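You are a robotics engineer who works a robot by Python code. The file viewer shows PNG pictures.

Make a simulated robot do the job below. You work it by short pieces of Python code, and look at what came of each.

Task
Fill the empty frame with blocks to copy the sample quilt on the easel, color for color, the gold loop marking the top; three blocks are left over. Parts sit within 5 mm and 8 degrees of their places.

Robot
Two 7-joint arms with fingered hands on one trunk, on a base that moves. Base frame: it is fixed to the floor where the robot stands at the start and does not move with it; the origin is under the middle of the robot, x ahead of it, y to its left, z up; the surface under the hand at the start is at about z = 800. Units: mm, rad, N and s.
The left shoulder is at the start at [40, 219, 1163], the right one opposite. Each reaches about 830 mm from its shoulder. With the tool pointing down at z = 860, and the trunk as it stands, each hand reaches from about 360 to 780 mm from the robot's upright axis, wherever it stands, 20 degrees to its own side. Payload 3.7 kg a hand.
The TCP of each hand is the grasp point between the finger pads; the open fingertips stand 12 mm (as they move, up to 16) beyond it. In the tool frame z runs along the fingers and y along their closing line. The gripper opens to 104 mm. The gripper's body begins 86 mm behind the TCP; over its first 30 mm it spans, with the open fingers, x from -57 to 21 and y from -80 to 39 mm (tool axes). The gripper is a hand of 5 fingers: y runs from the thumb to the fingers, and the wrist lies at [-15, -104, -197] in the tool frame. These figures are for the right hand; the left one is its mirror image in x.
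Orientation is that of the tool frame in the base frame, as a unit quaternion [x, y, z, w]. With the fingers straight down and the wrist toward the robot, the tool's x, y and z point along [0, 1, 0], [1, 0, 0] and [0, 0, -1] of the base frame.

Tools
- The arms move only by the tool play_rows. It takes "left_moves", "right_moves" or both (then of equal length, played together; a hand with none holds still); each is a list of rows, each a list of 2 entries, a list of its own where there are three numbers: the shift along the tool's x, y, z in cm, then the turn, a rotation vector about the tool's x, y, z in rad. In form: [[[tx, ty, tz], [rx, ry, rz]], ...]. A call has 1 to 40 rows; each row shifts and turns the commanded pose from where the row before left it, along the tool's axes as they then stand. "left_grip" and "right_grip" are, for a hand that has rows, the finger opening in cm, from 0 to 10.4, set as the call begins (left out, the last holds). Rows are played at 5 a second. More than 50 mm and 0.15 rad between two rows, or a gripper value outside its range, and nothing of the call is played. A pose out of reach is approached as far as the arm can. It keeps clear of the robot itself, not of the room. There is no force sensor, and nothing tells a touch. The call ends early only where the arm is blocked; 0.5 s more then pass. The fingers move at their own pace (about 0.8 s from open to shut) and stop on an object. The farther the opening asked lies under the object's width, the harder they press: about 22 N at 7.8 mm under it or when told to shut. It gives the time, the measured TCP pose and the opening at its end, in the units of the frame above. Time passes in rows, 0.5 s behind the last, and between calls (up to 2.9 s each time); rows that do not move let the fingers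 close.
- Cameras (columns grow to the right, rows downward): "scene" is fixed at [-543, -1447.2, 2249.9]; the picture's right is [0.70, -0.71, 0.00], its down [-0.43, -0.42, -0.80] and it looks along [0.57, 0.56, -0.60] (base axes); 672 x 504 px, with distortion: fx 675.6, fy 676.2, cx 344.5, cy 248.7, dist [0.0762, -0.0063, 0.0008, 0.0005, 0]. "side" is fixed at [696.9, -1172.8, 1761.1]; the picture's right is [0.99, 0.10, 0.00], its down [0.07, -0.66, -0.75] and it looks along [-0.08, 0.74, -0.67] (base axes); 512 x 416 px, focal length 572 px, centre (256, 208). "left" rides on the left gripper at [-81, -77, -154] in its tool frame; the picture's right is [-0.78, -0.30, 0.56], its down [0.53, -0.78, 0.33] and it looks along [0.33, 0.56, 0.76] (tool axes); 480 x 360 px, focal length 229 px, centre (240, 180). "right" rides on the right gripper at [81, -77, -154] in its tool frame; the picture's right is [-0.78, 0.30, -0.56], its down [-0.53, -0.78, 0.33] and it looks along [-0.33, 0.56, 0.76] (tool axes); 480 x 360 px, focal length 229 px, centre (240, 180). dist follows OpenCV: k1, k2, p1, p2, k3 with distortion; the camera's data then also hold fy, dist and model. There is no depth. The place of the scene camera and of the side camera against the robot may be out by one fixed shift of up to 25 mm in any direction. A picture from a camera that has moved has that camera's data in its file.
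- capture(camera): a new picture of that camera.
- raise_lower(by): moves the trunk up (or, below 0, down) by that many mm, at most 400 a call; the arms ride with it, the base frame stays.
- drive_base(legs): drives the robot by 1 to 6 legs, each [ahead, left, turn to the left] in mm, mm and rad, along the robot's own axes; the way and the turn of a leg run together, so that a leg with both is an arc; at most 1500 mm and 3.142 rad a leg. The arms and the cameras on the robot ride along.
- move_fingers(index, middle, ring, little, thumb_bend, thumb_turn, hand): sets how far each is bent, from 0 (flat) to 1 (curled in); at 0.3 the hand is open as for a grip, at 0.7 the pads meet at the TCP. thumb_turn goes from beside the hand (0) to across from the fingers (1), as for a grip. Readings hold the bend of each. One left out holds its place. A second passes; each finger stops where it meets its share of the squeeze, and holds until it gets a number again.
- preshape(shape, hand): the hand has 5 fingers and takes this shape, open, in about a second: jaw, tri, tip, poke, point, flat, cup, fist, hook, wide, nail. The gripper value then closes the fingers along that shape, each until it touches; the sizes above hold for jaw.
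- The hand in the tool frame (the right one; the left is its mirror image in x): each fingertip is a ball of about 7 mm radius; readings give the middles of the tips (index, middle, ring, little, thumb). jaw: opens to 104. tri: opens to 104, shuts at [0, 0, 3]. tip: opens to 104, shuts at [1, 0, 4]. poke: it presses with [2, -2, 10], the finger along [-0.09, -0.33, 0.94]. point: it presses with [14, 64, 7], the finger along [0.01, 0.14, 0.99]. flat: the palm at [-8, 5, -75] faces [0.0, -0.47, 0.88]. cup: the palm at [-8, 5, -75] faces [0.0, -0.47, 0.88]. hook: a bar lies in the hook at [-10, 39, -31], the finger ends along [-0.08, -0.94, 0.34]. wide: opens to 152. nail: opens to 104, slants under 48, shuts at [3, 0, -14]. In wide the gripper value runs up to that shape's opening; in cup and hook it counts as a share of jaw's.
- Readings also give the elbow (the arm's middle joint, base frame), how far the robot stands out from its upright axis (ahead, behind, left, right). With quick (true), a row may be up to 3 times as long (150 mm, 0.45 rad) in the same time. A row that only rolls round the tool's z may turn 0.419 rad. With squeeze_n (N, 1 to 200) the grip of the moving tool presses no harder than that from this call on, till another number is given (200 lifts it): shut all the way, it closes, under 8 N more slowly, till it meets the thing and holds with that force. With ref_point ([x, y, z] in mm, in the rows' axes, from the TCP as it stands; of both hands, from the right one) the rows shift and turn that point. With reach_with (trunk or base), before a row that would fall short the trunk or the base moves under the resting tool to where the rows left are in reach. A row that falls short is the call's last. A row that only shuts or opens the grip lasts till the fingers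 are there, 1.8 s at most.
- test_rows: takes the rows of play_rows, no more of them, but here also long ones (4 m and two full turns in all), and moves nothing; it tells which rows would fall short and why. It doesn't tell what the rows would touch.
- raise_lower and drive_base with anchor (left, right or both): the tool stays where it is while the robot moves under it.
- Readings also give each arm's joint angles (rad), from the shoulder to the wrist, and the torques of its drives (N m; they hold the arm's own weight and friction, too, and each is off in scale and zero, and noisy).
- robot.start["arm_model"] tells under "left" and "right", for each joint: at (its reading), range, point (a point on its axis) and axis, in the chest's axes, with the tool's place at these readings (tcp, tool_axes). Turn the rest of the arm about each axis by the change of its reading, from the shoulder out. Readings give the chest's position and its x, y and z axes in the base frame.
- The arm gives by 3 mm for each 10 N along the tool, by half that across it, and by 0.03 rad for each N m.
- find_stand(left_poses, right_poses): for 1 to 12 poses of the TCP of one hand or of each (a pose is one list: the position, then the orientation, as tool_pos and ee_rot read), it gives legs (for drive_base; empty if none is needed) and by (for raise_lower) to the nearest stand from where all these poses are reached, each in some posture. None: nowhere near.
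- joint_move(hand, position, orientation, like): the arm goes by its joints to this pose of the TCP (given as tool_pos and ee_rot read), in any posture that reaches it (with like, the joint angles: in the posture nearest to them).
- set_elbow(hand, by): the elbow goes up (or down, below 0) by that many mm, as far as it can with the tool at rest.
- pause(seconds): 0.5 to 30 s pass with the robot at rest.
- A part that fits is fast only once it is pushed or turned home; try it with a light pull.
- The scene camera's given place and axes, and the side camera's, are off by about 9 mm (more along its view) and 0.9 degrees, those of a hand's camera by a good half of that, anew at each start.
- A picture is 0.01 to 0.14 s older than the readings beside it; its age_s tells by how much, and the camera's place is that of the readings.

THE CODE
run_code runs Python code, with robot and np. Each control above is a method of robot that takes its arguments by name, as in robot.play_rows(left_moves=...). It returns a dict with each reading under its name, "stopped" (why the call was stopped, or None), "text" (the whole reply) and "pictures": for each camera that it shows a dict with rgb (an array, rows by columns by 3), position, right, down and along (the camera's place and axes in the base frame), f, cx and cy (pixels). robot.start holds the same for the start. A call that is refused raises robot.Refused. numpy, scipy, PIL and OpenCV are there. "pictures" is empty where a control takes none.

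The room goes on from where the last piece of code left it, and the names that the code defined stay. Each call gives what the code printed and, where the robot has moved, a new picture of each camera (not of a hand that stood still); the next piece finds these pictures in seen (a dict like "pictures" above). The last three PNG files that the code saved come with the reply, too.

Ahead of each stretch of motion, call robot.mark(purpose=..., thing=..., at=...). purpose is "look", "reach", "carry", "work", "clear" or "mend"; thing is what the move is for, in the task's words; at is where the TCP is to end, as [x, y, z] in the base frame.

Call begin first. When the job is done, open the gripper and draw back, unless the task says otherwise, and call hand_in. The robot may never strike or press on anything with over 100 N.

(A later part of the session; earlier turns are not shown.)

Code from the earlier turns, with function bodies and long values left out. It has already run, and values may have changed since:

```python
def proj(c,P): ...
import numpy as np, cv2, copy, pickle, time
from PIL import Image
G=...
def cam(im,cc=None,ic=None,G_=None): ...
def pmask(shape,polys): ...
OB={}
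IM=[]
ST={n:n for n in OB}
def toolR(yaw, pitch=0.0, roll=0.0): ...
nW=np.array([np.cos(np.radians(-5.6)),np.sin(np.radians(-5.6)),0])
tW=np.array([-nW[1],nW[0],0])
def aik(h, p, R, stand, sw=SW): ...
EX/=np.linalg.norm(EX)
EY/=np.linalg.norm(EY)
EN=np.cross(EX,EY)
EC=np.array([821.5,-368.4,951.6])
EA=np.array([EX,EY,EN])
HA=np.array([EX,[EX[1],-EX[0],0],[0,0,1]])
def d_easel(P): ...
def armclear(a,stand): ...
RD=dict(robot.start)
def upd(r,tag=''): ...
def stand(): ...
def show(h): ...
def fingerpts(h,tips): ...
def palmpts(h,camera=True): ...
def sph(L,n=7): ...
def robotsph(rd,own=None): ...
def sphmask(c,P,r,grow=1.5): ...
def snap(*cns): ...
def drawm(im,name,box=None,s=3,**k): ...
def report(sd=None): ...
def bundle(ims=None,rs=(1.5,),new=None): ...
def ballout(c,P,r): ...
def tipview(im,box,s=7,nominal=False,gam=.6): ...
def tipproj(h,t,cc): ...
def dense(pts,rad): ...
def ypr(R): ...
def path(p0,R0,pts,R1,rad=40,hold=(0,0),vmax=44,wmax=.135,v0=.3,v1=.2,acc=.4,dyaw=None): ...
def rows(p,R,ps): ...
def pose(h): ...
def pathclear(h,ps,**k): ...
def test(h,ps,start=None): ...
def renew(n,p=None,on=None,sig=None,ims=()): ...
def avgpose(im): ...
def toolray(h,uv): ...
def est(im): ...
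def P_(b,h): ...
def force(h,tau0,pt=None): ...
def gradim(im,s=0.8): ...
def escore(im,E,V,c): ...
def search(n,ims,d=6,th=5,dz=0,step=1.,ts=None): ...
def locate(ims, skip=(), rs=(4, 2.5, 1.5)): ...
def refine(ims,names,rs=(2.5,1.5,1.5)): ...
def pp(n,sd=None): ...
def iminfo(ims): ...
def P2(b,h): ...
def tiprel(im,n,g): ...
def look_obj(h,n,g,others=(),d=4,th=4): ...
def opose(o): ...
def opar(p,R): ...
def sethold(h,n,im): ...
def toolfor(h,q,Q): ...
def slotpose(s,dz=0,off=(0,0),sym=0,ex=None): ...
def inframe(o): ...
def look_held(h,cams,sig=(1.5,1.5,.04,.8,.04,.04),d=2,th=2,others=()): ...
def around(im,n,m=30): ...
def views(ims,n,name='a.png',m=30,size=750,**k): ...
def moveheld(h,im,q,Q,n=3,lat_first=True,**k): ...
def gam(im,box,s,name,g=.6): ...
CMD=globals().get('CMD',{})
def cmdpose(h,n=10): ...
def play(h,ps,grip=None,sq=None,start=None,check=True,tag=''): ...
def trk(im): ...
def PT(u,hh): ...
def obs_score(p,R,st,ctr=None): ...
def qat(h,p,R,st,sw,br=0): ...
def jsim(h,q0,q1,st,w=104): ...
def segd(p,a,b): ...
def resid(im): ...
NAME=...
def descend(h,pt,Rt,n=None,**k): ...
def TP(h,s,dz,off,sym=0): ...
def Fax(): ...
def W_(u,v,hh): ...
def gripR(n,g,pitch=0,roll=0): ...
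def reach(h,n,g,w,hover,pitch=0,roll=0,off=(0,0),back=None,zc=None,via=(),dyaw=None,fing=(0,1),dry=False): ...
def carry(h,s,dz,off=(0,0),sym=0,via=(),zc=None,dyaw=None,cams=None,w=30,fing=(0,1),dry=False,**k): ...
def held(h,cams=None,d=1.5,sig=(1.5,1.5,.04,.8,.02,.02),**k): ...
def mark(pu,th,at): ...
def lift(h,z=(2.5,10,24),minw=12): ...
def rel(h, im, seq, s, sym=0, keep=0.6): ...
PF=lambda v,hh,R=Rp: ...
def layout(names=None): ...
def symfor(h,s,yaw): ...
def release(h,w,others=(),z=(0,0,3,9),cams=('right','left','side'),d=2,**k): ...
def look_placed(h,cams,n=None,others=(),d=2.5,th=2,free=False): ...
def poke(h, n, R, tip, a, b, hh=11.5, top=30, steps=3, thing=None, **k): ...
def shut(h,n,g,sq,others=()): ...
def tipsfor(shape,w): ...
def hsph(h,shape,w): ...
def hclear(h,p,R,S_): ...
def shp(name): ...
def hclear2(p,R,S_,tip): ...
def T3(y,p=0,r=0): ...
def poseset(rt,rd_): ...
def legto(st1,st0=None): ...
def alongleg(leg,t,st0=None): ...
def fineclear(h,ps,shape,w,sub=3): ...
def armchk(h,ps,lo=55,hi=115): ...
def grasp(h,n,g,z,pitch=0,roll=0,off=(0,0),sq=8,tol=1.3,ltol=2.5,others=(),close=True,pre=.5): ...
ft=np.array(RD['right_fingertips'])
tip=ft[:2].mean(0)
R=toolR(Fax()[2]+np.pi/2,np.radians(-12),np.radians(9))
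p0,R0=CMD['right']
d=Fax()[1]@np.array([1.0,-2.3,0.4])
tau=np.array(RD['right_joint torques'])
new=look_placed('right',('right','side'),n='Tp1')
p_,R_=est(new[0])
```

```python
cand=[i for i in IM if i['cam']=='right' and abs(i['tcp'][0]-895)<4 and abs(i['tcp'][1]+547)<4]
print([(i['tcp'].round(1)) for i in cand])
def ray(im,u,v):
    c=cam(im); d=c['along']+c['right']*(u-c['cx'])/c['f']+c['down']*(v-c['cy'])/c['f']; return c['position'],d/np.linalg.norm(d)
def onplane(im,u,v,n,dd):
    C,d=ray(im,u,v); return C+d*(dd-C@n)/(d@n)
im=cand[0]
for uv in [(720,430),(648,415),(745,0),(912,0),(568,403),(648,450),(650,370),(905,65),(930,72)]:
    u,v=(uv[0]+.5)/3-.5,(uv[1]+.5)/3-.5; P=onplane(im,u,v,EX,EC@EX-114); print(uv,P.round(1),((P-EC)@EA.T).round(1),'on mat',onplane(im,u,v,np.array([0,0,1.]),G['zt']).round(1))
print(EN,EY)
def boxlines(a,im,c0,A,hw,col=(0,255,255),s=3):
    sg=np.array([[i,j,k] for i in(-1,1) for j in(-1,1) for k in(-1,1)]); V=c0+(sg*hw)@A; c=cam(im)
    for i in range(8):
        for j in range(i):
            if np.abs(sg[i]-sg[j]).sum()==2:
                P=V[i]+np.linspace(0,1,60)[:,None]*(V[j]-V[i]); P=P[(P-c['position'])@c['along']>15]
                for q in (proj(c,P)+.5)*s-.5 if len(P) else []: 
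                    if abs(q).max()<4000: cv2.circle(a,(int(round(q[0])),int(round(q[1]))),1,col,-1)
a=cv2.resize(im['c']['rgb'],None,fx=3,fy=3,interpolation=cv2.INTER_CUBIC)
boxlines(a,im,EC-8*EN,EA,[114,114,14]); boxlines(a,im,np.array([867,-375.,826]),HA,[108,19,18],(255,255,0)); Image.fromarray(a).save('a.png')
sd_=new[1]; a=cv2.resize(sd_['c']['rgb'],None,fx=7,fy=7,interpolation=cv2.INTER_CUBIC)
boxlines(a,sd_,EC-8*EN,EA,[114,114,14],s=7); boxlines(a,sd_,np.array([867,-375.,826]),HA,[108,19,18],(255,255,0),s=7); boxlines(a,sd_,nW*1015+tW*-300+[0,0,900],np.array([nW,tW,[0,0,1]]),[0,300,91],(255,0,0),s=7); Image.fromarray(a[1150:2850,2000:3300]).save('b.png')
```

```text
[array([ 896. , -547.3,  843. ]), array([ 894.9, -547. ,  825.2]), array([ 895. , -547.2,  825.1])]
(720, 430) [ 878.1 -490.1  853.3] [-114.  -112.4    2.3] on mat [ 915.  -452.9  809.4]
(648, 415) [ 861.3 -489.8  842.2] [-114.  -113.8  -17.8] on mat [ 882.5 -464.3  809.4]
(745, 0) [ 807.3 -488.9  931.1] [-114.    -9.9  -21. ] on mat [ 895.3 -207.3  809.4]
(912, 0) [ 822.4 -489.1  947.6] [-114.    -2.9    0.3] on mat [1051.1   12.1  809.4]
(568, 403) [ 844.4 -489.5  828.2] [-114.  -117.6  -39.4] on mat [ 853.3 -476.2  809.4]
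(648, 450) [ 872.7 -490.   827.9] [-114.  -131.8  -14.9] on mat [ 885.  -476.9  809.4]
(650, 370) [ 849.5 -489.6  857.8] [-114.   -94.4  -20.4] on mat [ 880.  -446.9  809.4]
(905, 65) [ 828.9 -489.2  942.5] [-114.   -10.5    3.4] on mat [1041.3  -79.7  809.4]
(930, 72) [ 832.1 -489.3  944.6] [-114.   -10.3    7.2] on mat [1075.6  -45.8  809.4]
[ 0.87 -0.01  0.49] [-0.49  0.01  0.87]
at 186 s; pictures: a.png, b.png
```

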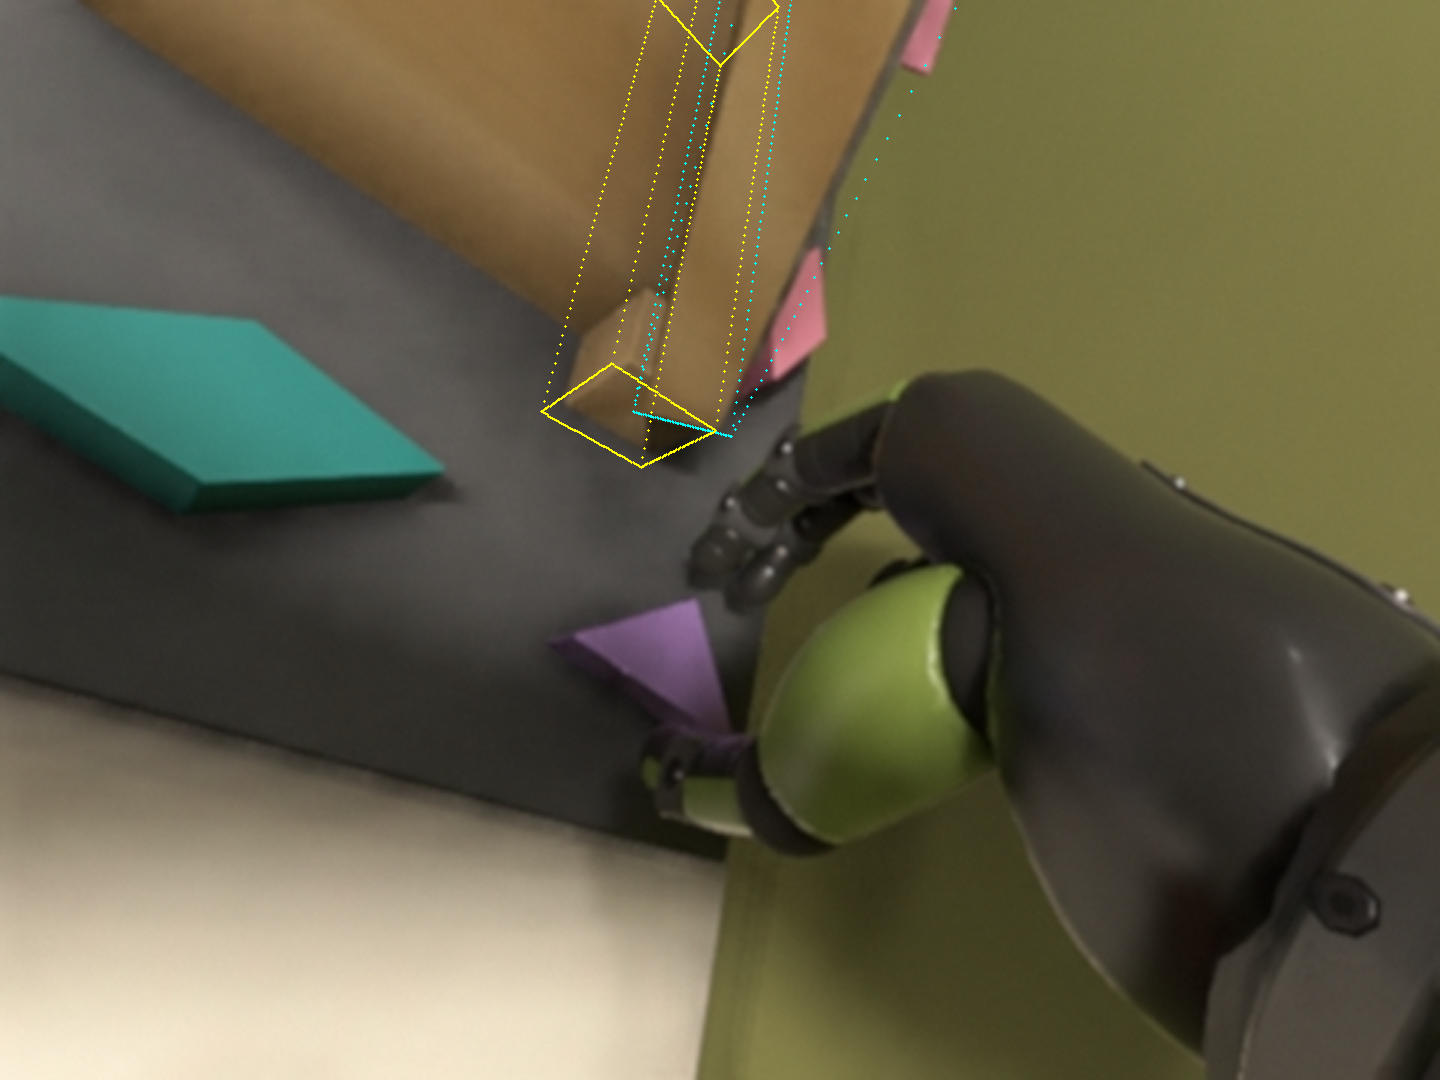

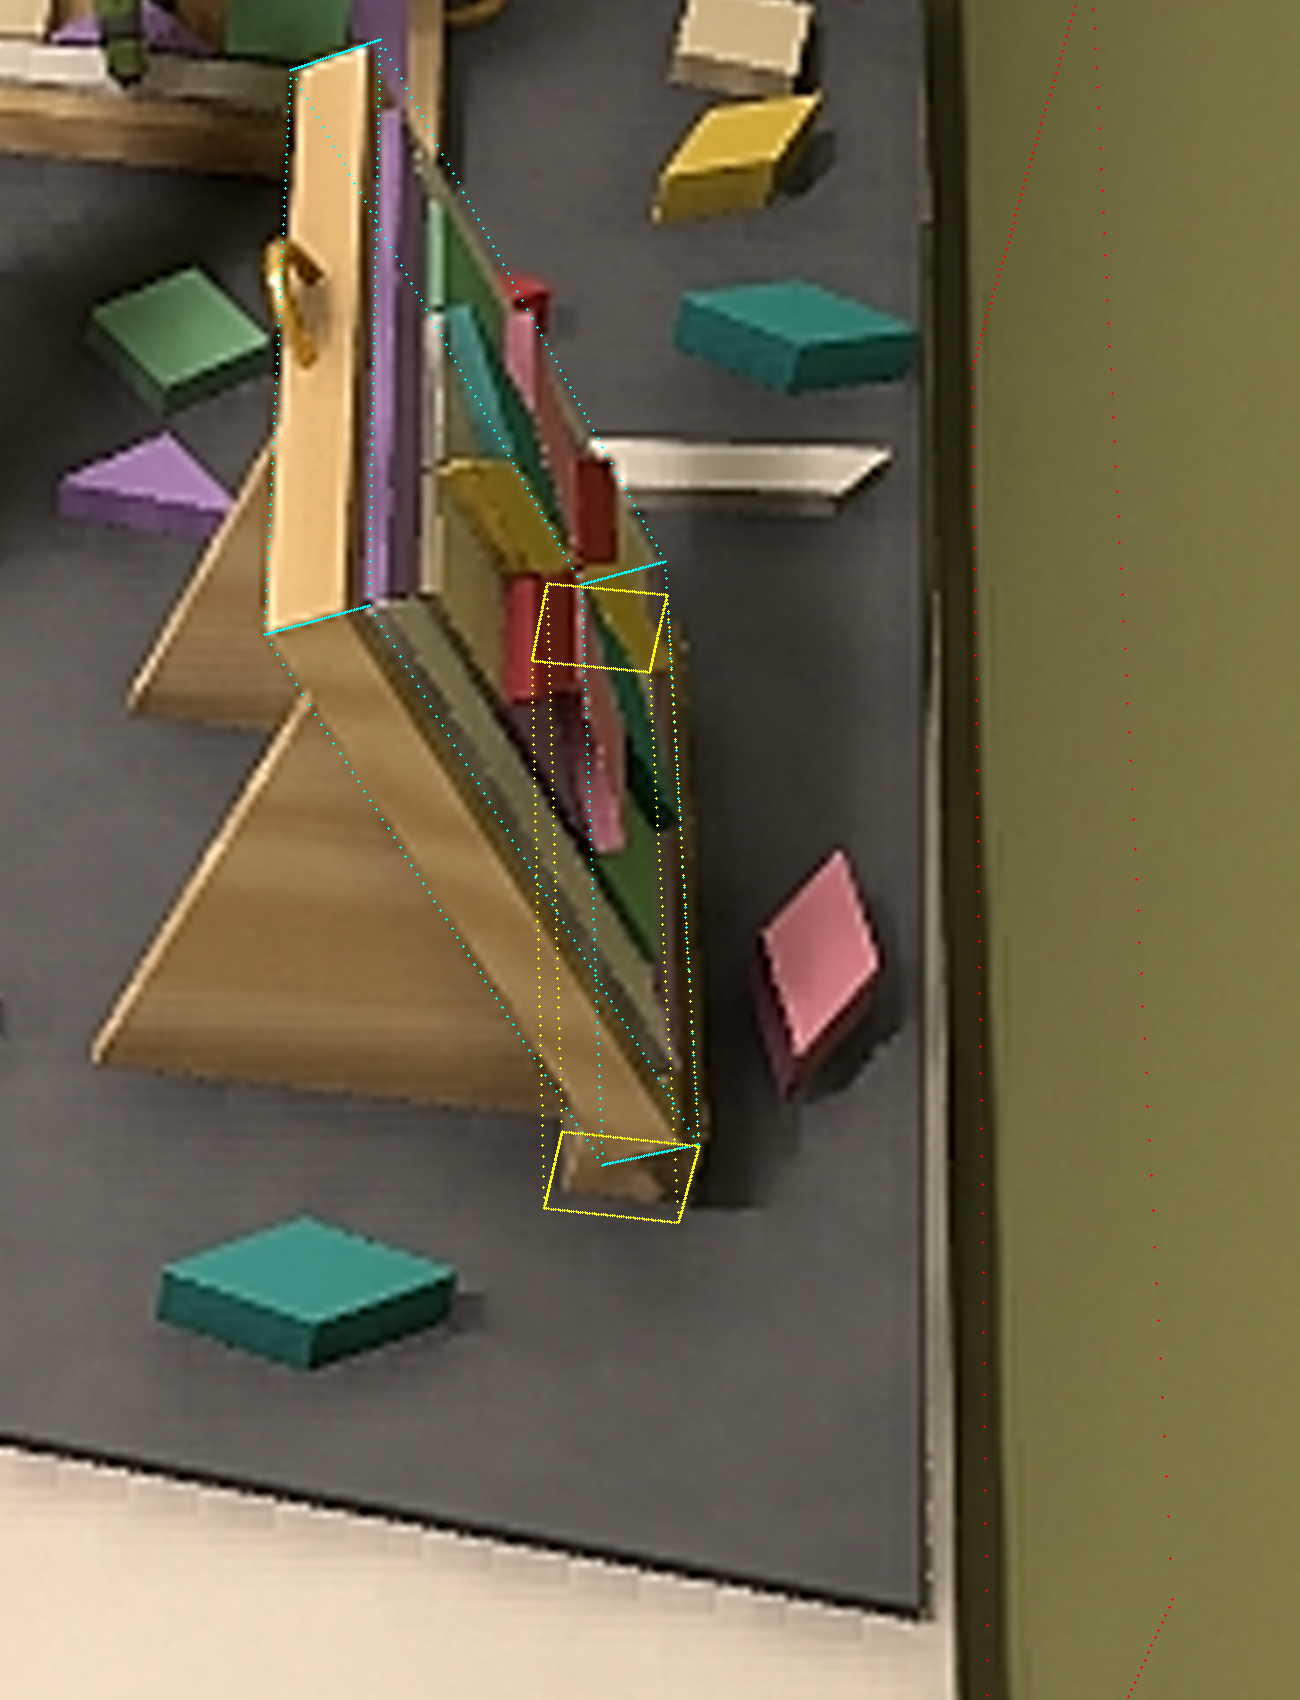

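```python
o=OB[ST['Dp2']]['p']; T104=np.array([[4,58,3],[-10,-7.5,-54],[-25,-7.5,-56],[-36.5,-8,-62],[0,-60,2.]]); S104=sph(fingerpts('right',T104)+palmpts('right'),6); tip=T104[0]; res=[]
for yw in range(60,96,3):
  for ro in range(0,36,3):
    for pi in (0,3,6):
        R=T3(yw,pi,ro); p=np.r_[o[:2],G['zt']+30]-R@tip; c=hclear2(p,R,S104,tip); a=aik('right',p,R,stand())
        if a is None or a['d']>598: continue
        cl=armclear(a,stand()); k=(np.degrees(a['sw'])>=30)&(np.degrees(a['sw'])<=110)
        res.append((yw,ro,pi,*np.round(c),round(a['d']),round(cl[k].min())))
for r in sorted(res,key=lambda r:-min(r[3],r[4],r[5]+8))[:8]: print([int(x) for x in r])
print()
S_=hsph('right','tip',46); res=[]
for xy in((893,-540),(885,-545),(875,-548)):
  for yw in (9,14,19,24):
    for ro in (-5,-10,-15,-20,-25,-30):
      for pi in(0,4):
        R=T3(yw,pi,ro); p=np.r_[xy,G['zt']+18]-R@[0,0,3.5]; c=hclear('right',p,R,S_); a=aik('right',p,R,stand())
        if a is None: continue
        cl=armclear(a,stand()); k=(np.degrees(a['sw'])>=30)&(np.degrees(a['sw'])<=110)
        res.append((*xy,yw,ro,pi,*np.round(c),round(a['d']),round(cl[k].min())))
for ro in(-5,-10,-15,-20,-25):
    for r in sorted([r for r in res if r[3]==ro],key=lambda r:-min(r[5],r[6],r[7]+8,r[9]))[:4]: print([int(x) for x in r])
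```

```text
[78, 15, 6, 15, 15, 12, 595, 37]
[81, 18, 3, 14, 16, 18, 591, 31]
[84, 18, 0, 17, 14, 24, 595, 24]
[87, 21, 0, 14, 16, 24, 594, 26]
[75, 12, 6, 13, 14, 12, 594, 36]
[78, 15, 3, 13, 15, 18, 591, 29]
[81, 18, 6, 13, 15, 12, 595, 39]
[84, 21, 0, 12, 18, 24, 586, 25]

[875, -548, 24, -5, 4, 11, 36, 27, 529, 44]
[885, -545, 24, -5, 4, 7, 26, 27, 538, 50]
[875, -548, 24, -5, 0, 5, 31, 27, 538, 55]
[885, -545, 24, -5, 0, 2, 21, 27, 547, 61]
[875, -548, 24, -10, 4, 24, 33, 27, 540, 51]
[885, -545, 24, -10, 4, 21, 23, 27, 549, 57]
[875, -548, 24, -10, 0, 20, 28, 27, 550, 62]
[885, -545, 24, -10, 0, 17, 18, 27, 559, 69]
[875, -548, 24, -15, 4, 38, 30, 27, 552, 58]
[875, -548, 19, -15, 4, 29, 34, 27, 541, 49]
[875, -548, 19, -15, 0, 26, 29, 27, 552, 61]
[875, -548, 24, -15, 0, 35, 25, 27, 562, 70]
[875, -548, 14, -20, 4, 35, 37, 26, 541, 45]
[875, -548, 14, -20, 0, 34, 31, 27, 552, 58]
[875, -548, 19, -20, 4, 44, 31, 26, 552, 55]
[885, -545, 14, -20, 4, 32, 27, 26, 549, 52]
[875, -548, 9, -25, 4, 42, 36, 26, 538, 40]
[875, -548, 14, -25, 4, 50, 35, 26, 550, 50]
[875, -548, 9, -25, 0, 42, 33, 27, 550, 53]
[875, -548, 14, -25, 0, 50, 30, 27, 562, 63]
at 186 s; pictures: none, as the robot has not moved
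```

```python
Rd=T3(81,3,17); tip=T104[0]; pre=np.array([912,-515,G['zt']+52])-Rd@tip
p0,R0=CMD['right']; b=p0+Fax()[1]@[0,4,2]
ps=path(p0,R0,[b,np.r_[b[:2],884],[632,-230,886],[626,-530,886],[745,-610,884],pre+[-45,-25,10],pre],Rd,rad=[3,28,60,60,60,30],hold=(30,12),v0=.15,v1=.12,acc=.35)
St=sph(fingerpts('right',tipsfor('tri',104))+palmpts('right'),6)
fc=fineclear('right',ps,St,104); print(len(ps),fc); armchk('right',ps,30,110); print(test('right',ps))
assert fc[0].min()>12
mark('reach',NAME['Dp'],np.r_[o[:2],G['zt']+29]-Rd@tip)
play('right',ps[:3]); play('right',ps[3:],grip=104) if False else None
```

```text
24 (array([26. , 17.4]), array([22.33, 23.67]))
[(591, 113), (589, 115), (559, 97), (520, 78), (482, 55), (444, 37), (407, 22), (374, 11), (347, 2), (328, -3), (315, -7), (309, -9), (308, -10), (315, -8), (335, 0), (370, 11), (411, 23), (452, 36), (492, 51), (529, 69), (564, 94), (588, 74), (601, 58), (604, 54)]
every row is in reach
right fingertips at the last pose, as now bent (base frame): [[904.0, -545.0, 857.0], [921.0, -548.0, 862.0], [914.0, -583.0, 922.0], [922.0, -586.0, 932.0], [905.0, -599.0, 858.0]]
at 187 s; pictures: scene, right, side
```

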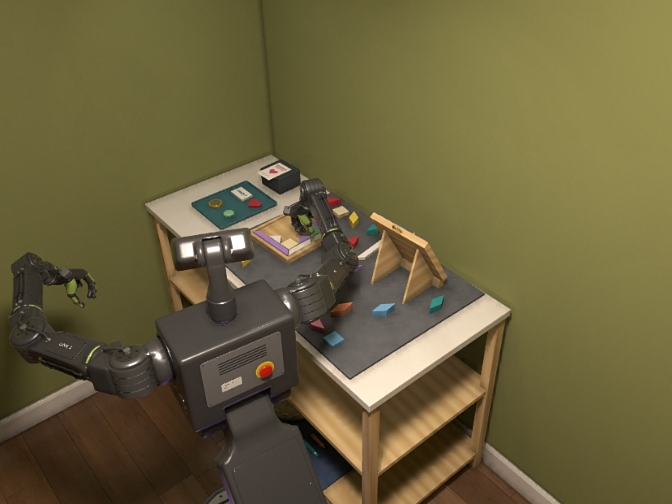

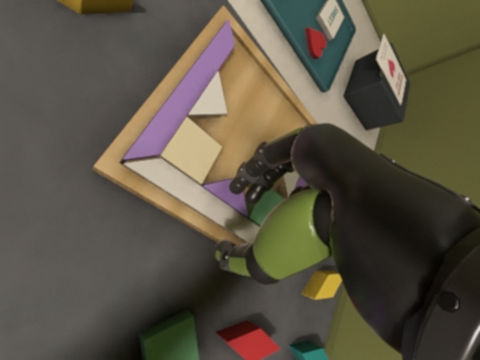

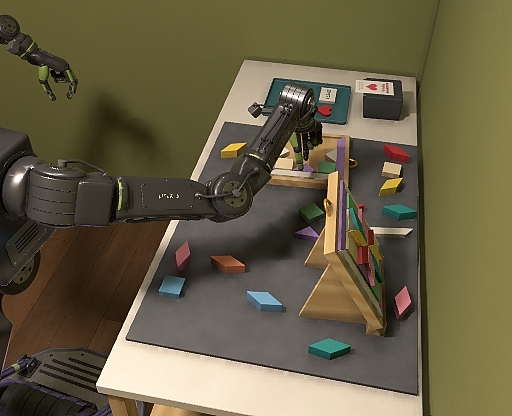

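```python
pre=np.array([908,-505,G['zt']+50])-Rd@tip
p0,R0=CMD['right']; print(p0)
ps=path(p0,R0,[[632,-230,890],[630,-530,895],[745,-606,886],pre+[-45,-25,10],pre],Rd,rad=[60,60,60,30],hold=(0,12),v0=.3,v1=.12,acc=.35)
fc=fineclear('right',ps,St,104); print(len(ps),fc); armchk('right',ps,42,110)
assert fc[0].min()>12
play('right',ps,grip=104); show('right')
r=upd(robot.preshape(shape='tip',hand='right'),'tip'); show('right'); print(RD['right_fingertips'],RD['right_bend'])
new=snap('right','side'); renew('Dp2',ims=new); locate(new,skip=('Dp2',)); search('Dp2',new,2,2); sd=refine(new,['Dp2']); iminfo(new); pp('Dp2',sd); trk(new[0]); drawm(new[0],'a.png',s=3,pts=False)
```

```text
[697.42 -17.09 884.25]
22 (array([15.2, 22.5]), array([20.33, 21.67]))
[(548, 92), (523, 85), (485, 70), (447, 54), (411, 40), (378, 30), (350, 22), (331, 17), (318, 13), (311, 11), (310, 11), (316, 18), (333, 27), (367, 37), (407, 46), (448, 55), (488, 65), (523, 76), (557, 95), (581, 79), (594, 63), (597, 59)]
right t 193.2 tcp [ 902.4 -562.7  858.2] yaw 82.1 z-axis [0.294, 0.008, -0.956] w 98.9 q [-0.66  1.16  1.6   0.56  1.35 -1.44 -1.69] elbow [559.0, -611.3, 1029.2] sw 36 chest [60.4, -461.9, 1115.0]
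right t 194.1 tcp [ 902.3 -562.8  858.2] yaw 82.1 z-axis [0.294, 0.008, -0.956] w 96.4 q [-0.66  1.16  1.6   0.56  1.35 -1.44 -1.69] elbow [559.0, -611.3, 1029.2] sw 36 chest [60.4, -461.9, 1115.0]
[[-0.1, 57.7, 2.4], [-9.0, -3.7, -45.2], [-24.6, -6.6, -55.1], [-36.7, -8.2, -62.0], [0.4, -59.2, 2.6]] [0.32, 0.92, 0.95, 0.96, 0.33, 0.97]
[('right', [0.14, 136.0], [0.1, -0.9, -0.3, -0.3, -0.0, 0.1]), ('side', [0.16, 355.0], [0.0, 0.0, 0.0, 0.0, 0.0, 0.0])]
Dp2 xy 926.97 -398.79 th 76.59 z 0.00 tilt 0.00 0.00  sd [0.42, 0.94, 1.21, 0.0, 0.0, 0.0]
  est [ 902.39 -563.71  857.94] [81.2   2.93 16.81] track err [-0.32 -0.75 -2.56] [-0.04  0.2   0.18]
at 195 s; pictures: scene, right, side, a.png
```

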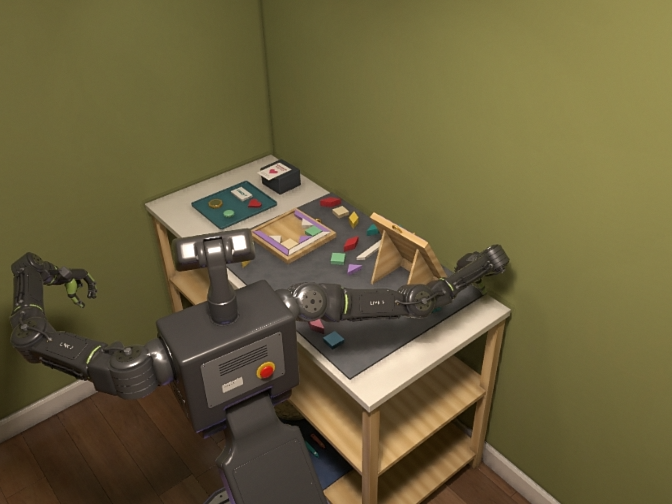

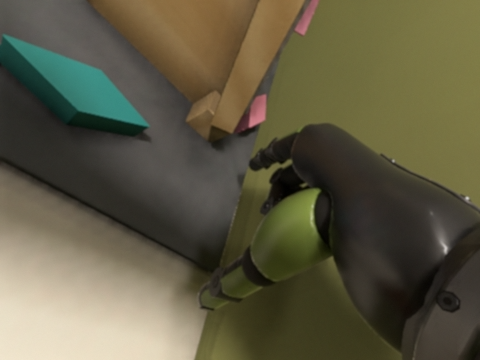

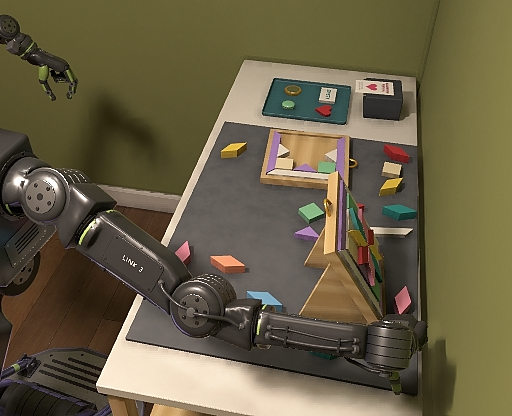

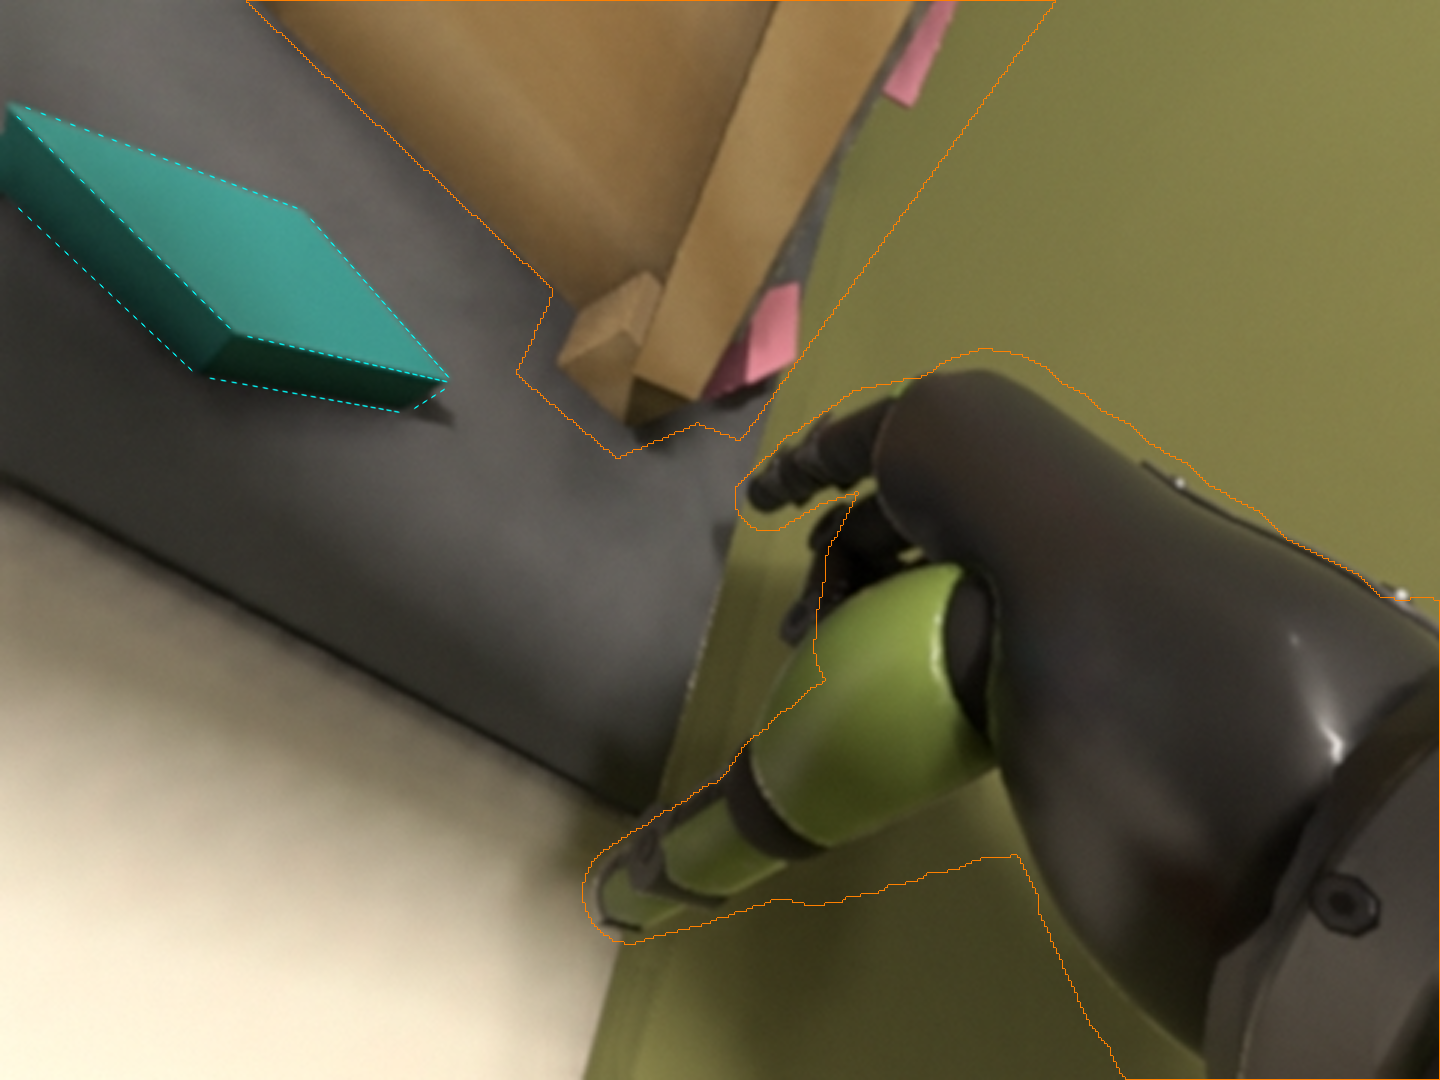

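```python
T104=np.array(RD['right_fingertips']); S104=sph(fingerpts('right',T104)+palmpts('right'),6); tip=T104[0]; res=[]; o=OB[ST['Dp2']]['p']
cp=o[:2]+np.array([1.0,-3])
for yw in range(72,92,2):
  for ro in range(10,24,2):
    for pi in (0,2,4,6):
        R=T3(yw,pi,ro); p=np.r_[cp,G['zt']+30]-R@tip; c=hclear2(p,R,S104,tip); a=aik('right',p,R,stand())
        if a is None or a['d']>598: continue
        cl=armclear(a,stand()); k=(np.degrees(a['sw'])>=30)&(np.degrees(a['sw'])<=110); W=p+S104[0]@R.T; de=d_easel(W)-S104[1]
        res.append((yw,ro,pi,*np.round(c),round(a['d']),round(cl[k].min()),*S104[0][de.argmin()],de[-6:].min()))
for r in sorted(res,key=lambda r:-min(r[3],r[4]+3,r[5]+3))[:8]: print([int(x) for x in r])
```

```text
[80, 14, 2, 17, 15, 18, 598, 29, 4, 8, -92, 16]
[82, 16, 0, 15, 16, 22, 595, 26, 88, -88, -169, 15]
[82, 16, 2, 15, 16, 18, 597, 30, 4, 8, -92, 21]
[78, 14, 4, 14, 16, 14, 594, 34, 4, 8, -92, 18]
[80, 16, 2, 14, 17, 18, 591, 30, 4, 8, -92, 16]
[84, 18, 0, 14, 17, 22, 594, 27, 6, 22, -86, 20]
[76, 12, 4, 13, 16, 14, 594, 34, 1, -43, -54, 13]
[76, 12, 6, 13, 16, 10, 596, 39, 1, -43, -54, 19]
at 195 s; pictures: none, as the robot has not moved
```

```python
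Rd=T3(80,2,15); p0,R0=CMD['right']; pt=np.r_[cp,G['zt']+39]-Rd@tip
ps=path(p0,R0,[pt+[-3,-20,8],pt],Rd,rad=15,hold=(0,15),vmax=30,v0=.3,v1=.15,acc=.35)
fc=fineclear('right',ps,S104,104); print(len(ps),fc); armchk('right',ps,30,110); assert fc[0].min()>10
mark('reach',NAME['Dp'],pt-[0,0,10]); play('right',ps); show('right')
def nomask(im):
    c=cam(im); dp=sphmask(c,*robotsph(im['rd'],im['cam']),grow=1.); im['dp']=dp; im['mask']=dp<1e4
new=snap('right','side'); nomask(new[0]); renew('Dp2',ims=new); keep=('Dp2','Dt1')
for m in list(new[0]['state']):
    if m not in keep: new[0]['state'].pop(m)
locate(new,skip=('Dp2',)); iminfo(new); trk(new[0]); drawm(new[0],'a.png',s=3,pts=False)
p_,R_=est(new[0]); print('tip',p_+R_@np.array(RD['right_fingertips'][0])-np.r_[o[:2],G['zt']])
```

```text
7 (array([16.5, 15.9]), array([6.67, 6.67]))
[(596, 58), (594, 57), (593, 55), (592, 53), (592, 42), (592, 33), (593, 30)]
right t 197.8 tcp [ 917.7 -458.2  846.2] yaw 80.8 z-axis [0.258, -0.007, -0.966] w 96.4 q [-0.35  1.2   1.15  0.64  1.36 -1.31 -1.46] elbow [568.8, -570.3, 1019.0] sw 42 chest [60.6, -461.5, 1115.0]
[('right', [0.2, 14.0], [-0.8, -0.9, -0.1, -0.0, -0.0, 0.1]), ('side', 0, [0.0, 0.0, 0.0, 0.0, 0.0, 0.0])]
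  est [ 916.87 -459.1   846.07] [80.2   2.15 14.9 ] track err [-0.88 -0.47 -2.64] [0.16 0.08 0.24]
tip [-0.11 -3.43 36.5 ]
at 198 s; pictures: scene, right, side, a.png
```

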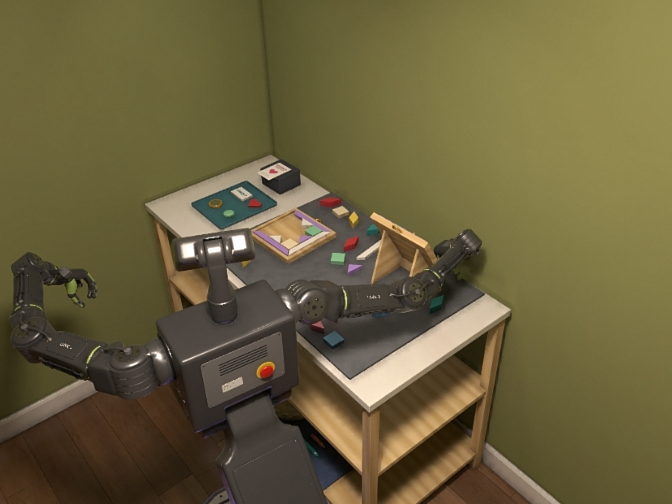

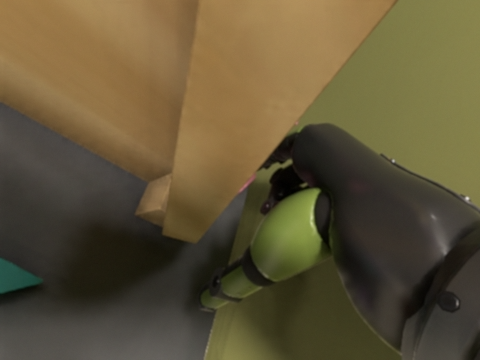

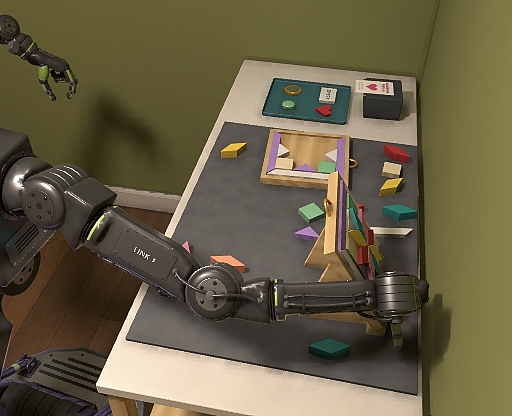

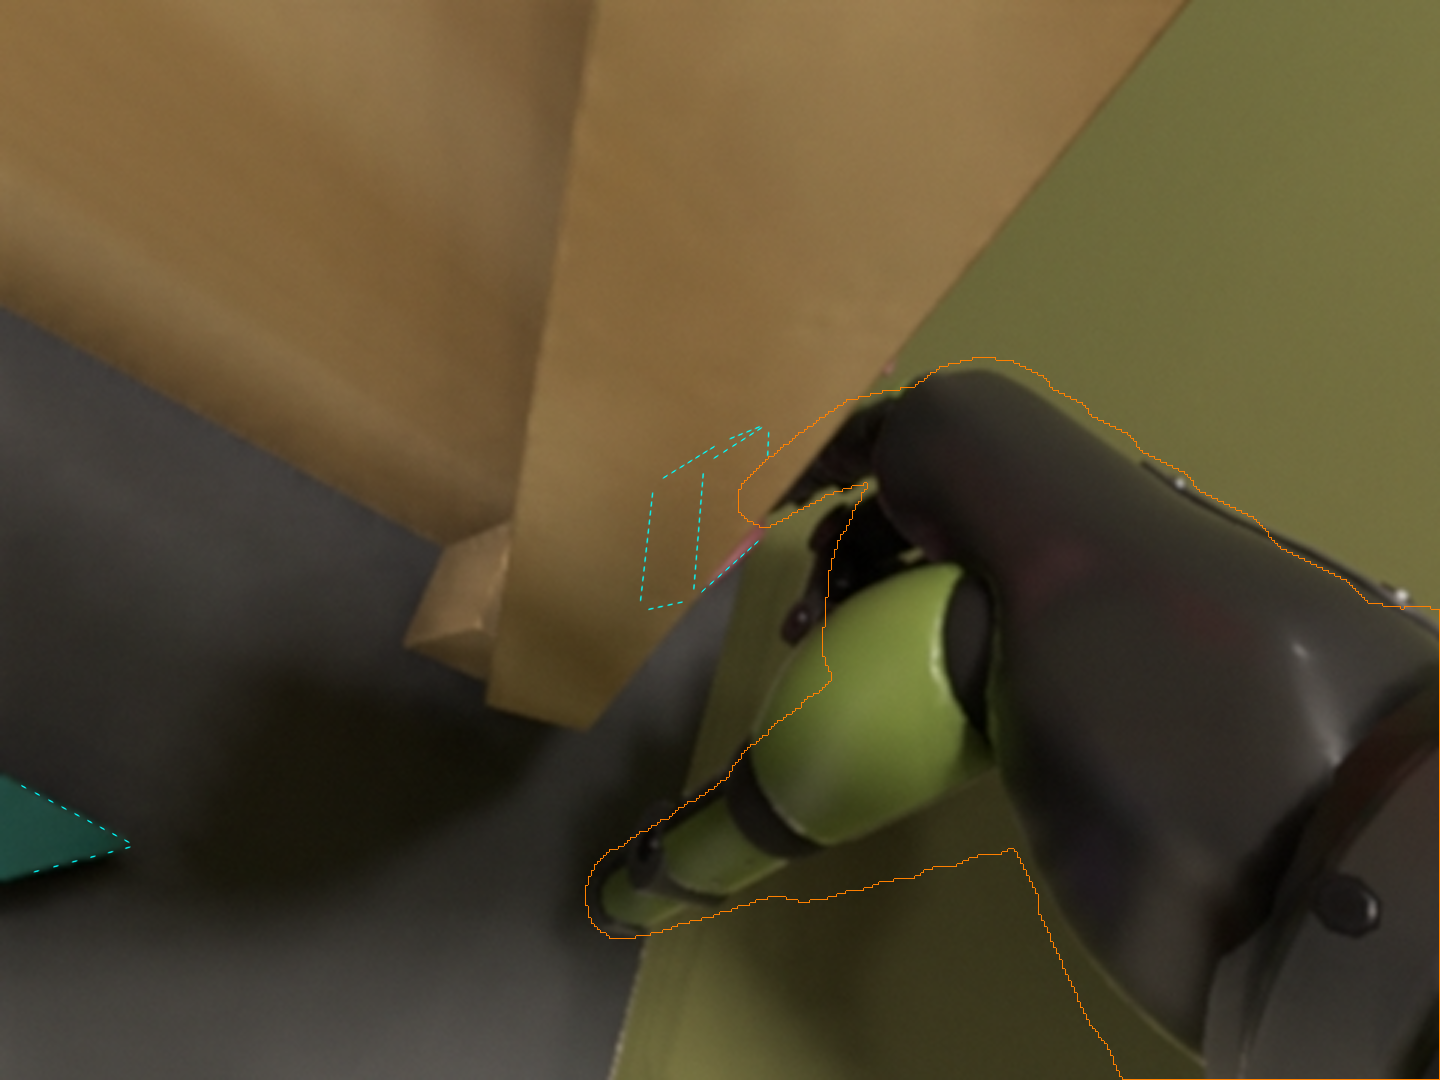

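```python
p0,R0=CMD['right']; tau=np.array(RD['right_joint torques']); z0=RD['right_tool_pos'][2]
mark('work',NAME['Dp'],np.array([880,-547,G['zt']+29])-Rd@tip)
play('right',[(p0+[0,0,-4.5],R0),(p0+[0,0,-7.5],R0),(p0+[0,0,-8.8],R0)]); show('right'); print(RD['right_fingertips'],force('right',tau,tip))
p_,R_=pose('right'); print('tip',p_+R_@np.array(RD['right_fingertips'][0])-np.r_[o[:2],G['zt']])
```

```text
right t 199.8 tcp [ 916.2 -460.   837.3] yaw 80.8 z-axis [0.258, -0.007, -0.966] w 96.3 q [-0.34  1.19  1.14  0.63  1.36 -1.3  -1.48] elbow [569.9, -569.6, 1014.0] sw 40 chest [60.4, -461.5, 1115.0]
[[-0.8, 58.4, 1.9], [-8.9, -4.4, -47.8], [-24.6, -6.6, -55.1], [-36.7, -8.2, -62.0], [0.4, -59.2, 2.6]] (array([-0.12,  0.3 ,  0.29]), array([-0.24, -0.01, -0.  , -0.05,  0.05,  0.02, -0.04]))
tip [-0.16 -3.75 28.36]
at 200 s; pictures: scene, right, side
```

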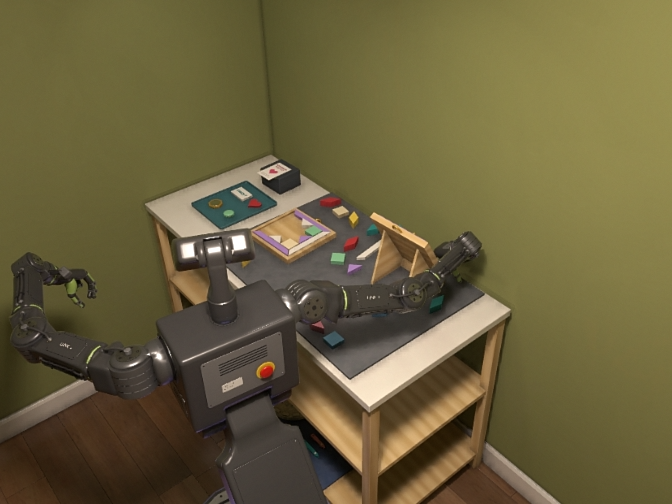

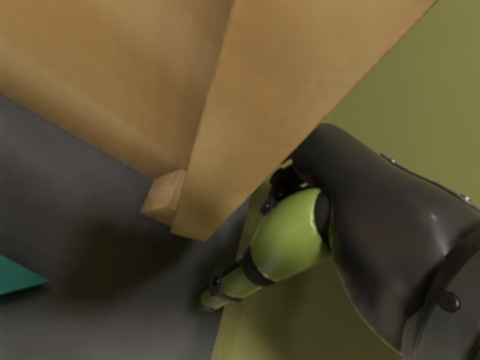

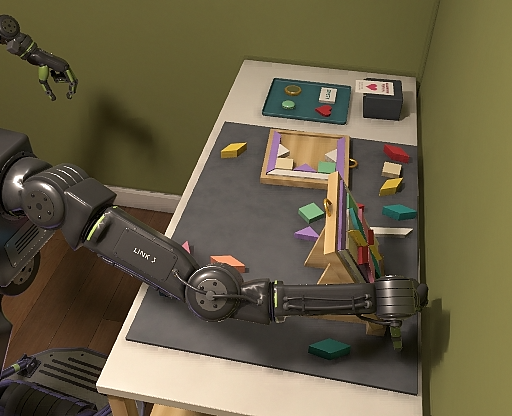

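```python
p0,R0=CMD['right']; play('right',[(p0+[0,0,-1.5],R0)]); show('right'); print(RD['right_fingertips'],force('right',tau,tip))
p_,R_=pose('right'); print('tip',p_+R_@np.array(RD['right_fingertips'][0])-np.r_[o[:2],G['zt']])
```

```text
right t 202.6 tcp [ 917.1 -457.9  841.3] yaw 80.8 z-axis [0.263, 0.006, -0.965] w 95.2 q [-0.33  1.19  1.13  0.62  1.37 -1.3  -1.49] elbow [569.3, -569.2, 1015.2] sw 40 chest [60.8, -461.4, 1114.0]
[[1.0, 49.9, 4.5], [-8.9, -4.4, -47.8], [-24.6, -6.6, -55.1], [-36.7, -8.2, -62.0], [0.4, -59.2, 2.6]] (array([-0.95,  1.06,  5.12]), array([ 0.48,  0.47, -0.52, -0.8 ,  0.  , -0.02, -0.12]))
tip [-1.64 -9.72 29.81]
at 203 s; pictures: scene, side
```

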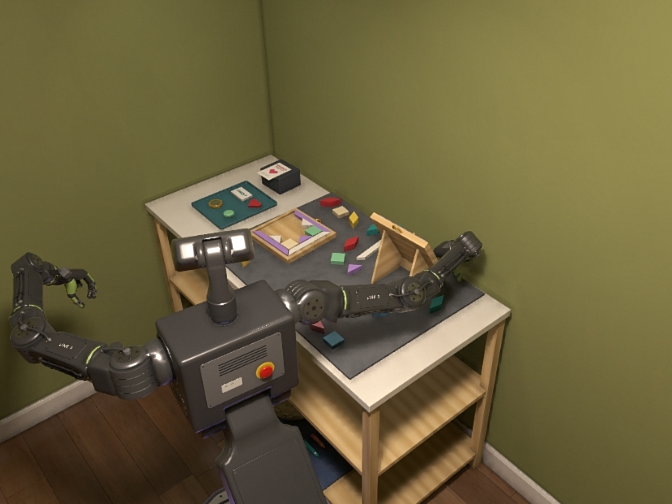

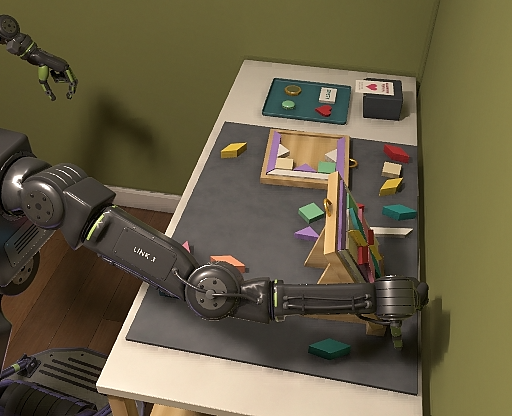

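```python
p0,R0=CMD['right']; d=np.array([-9.5,-82,0.5]); ps=[(p0+d*f,R0) for f in(.05,.17,.36,.58,.8,.95,1)]
print(fineclear('right',ps,S104,104)); play('right',ps); show('right'); print(RD['right_fingertips'],force('right',tau,tip))
new=snap('right','side'); nomask(new[0])
for m in list(new[0]['state']):
    if m not in keep: new[0]['state'].pop(m)
renew('Dp2',p=o+np.r_[d[:2],0,0,0,0]+[0,-3,0,0,0,0],ims=new); locate(new,skip=('Dp2',)); search('Dp2',new[:1],7,14); sd=refine(new[:1],['Dp2']); pp('Dp2',sd); trk(new[0]); drawm(new[0],'a.png',s=3,pts=False)
p_,R_=est(new[0]); print('tip',p_+R_@np.array(RD['right_fingertips'][0])-np.r_[OB[ST['Dp2']]['p'][:2],G['zt']])
```

```text
(array([12.9, 16. ]), array([3.33, 0.  ]))
right t 206.2 tcp [ 908.1 -540.7  837.8] yaw 80.7 z-axis [0.258, -0.006, -0.966] w 95.2 q [-0.55  1.18  1.45  0.5   1.34 -1.4  -1.66] elbow [561.5, -595.0, 1025.4] sw 36 chest [61.2, -462.0, 1114.2]
[[0.2, 55.3, 4.2], [-8.9, -4.4, -47.8], [-24.6, -6.6, -55.1], [-36.7, -8.2, -62.0], [0.4, -59.2, 2.6]] (array([ 1.39,  1.83, -0.76]), array([-1.69, -0.63, -0.48,  0.62,  0.33,  0.1 ,  0.02]))
Dp2 xy 919.75 -477.42 th 73.64 z 0.00 tilt 0.00 0.00  sd [0.97, 1.74, 1.99, 0.0, 0.0, 0.0]
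  est [ 907.53 -540.91  838.46] [80.13  2.05 14.83] track err [-0.71 -0.29 -0.45] [0.08 0.16 0.15]
tip [-2.35 -8.96 26.9 ]
at 207 s; pictures: scene, right, side, a.png
```

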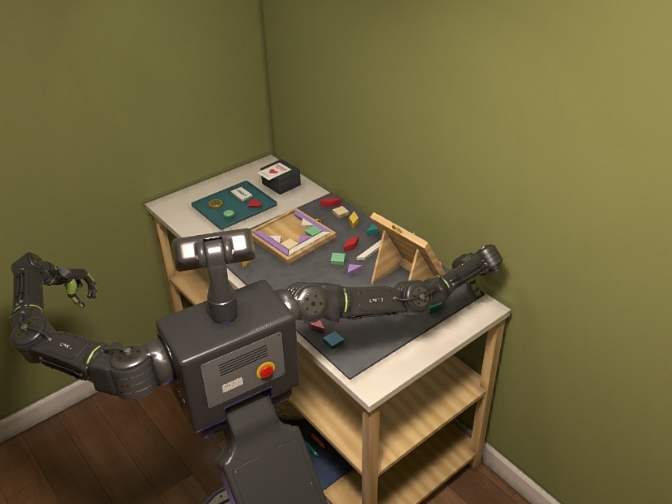

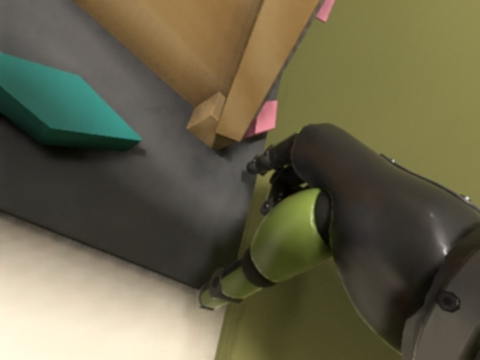

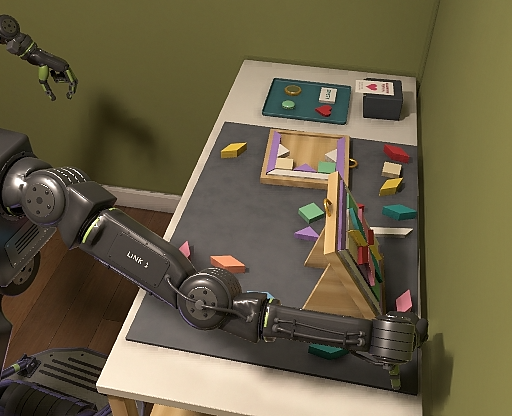

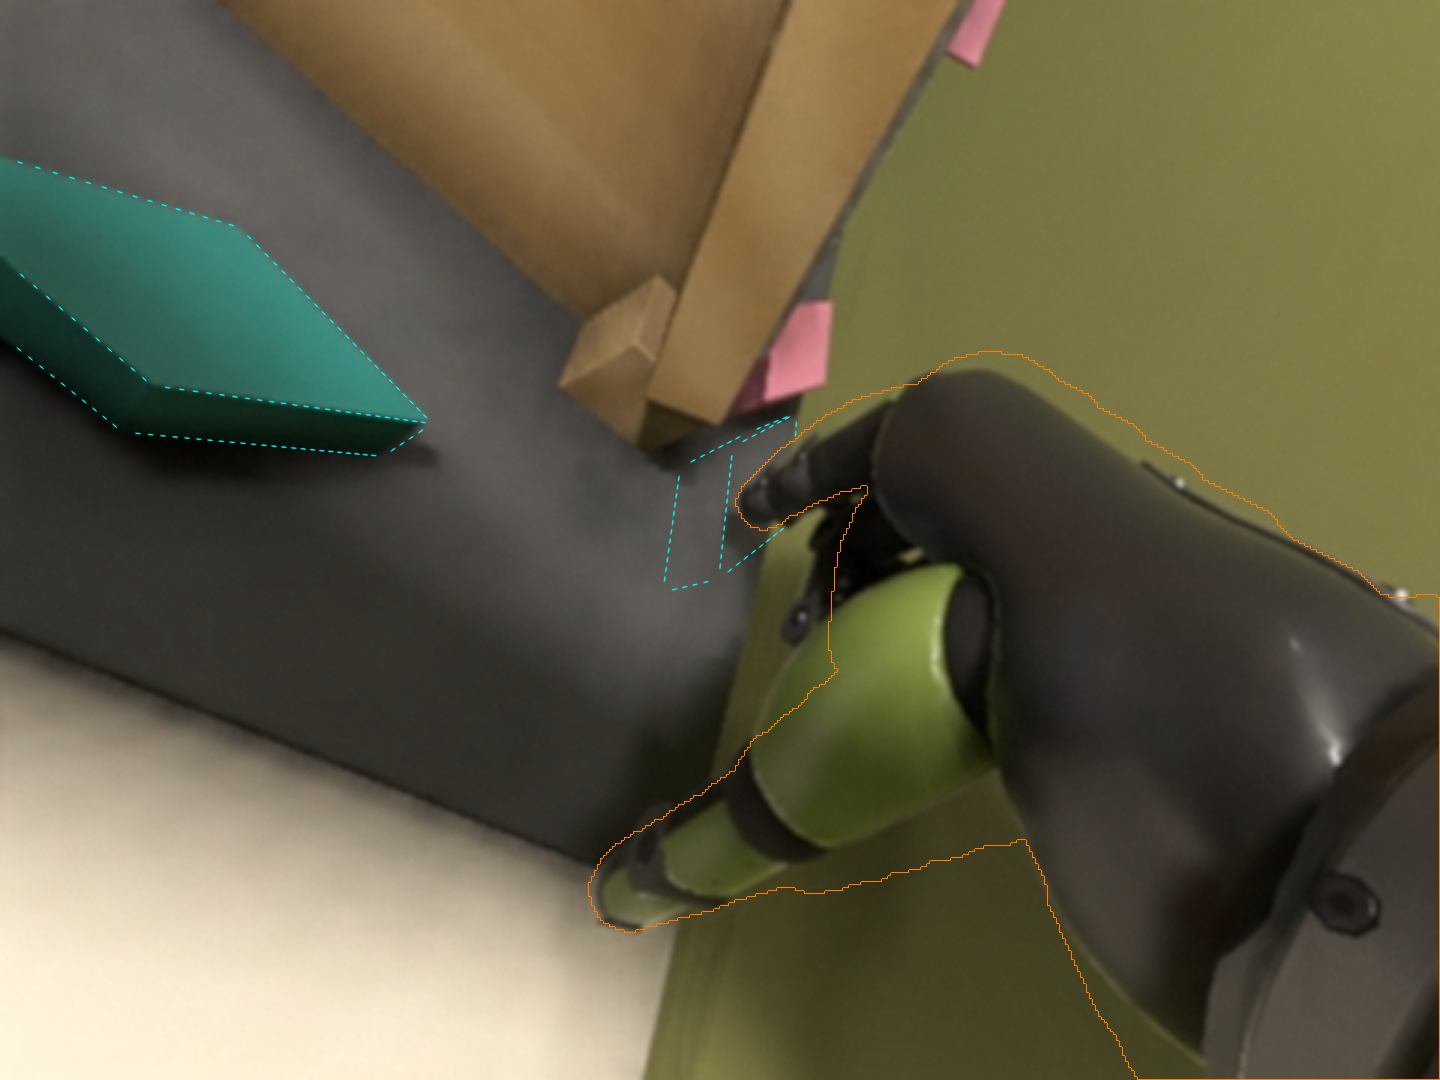

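```python
im=new[0]; bm=pmask(im['mask'].shape,[[(246,140),(255,118),(276,70),(310,10),(318,0),(200,0),(190,140)]]); im['mask']|=bm; im['dp'][bm]=0
renew('Dp2',p=o.copy(),ims=new); locate(new[:1],skip=('Dp2',)); search('Dp2',new,12,16,step=1.5); sd=refine(new,['Dp2']); pp('Dp2',sd); views(new,'Dp2','v1.png',m=25)
```

```text
Dp2 xy 928.28 -405.65 th 68.60 z 0.00 tilt 0.00 0.00  sd [0.48, 0.9, 1.11, 0.0, 0.0, 0.0]
at 207 s; pictures: v1.png
```

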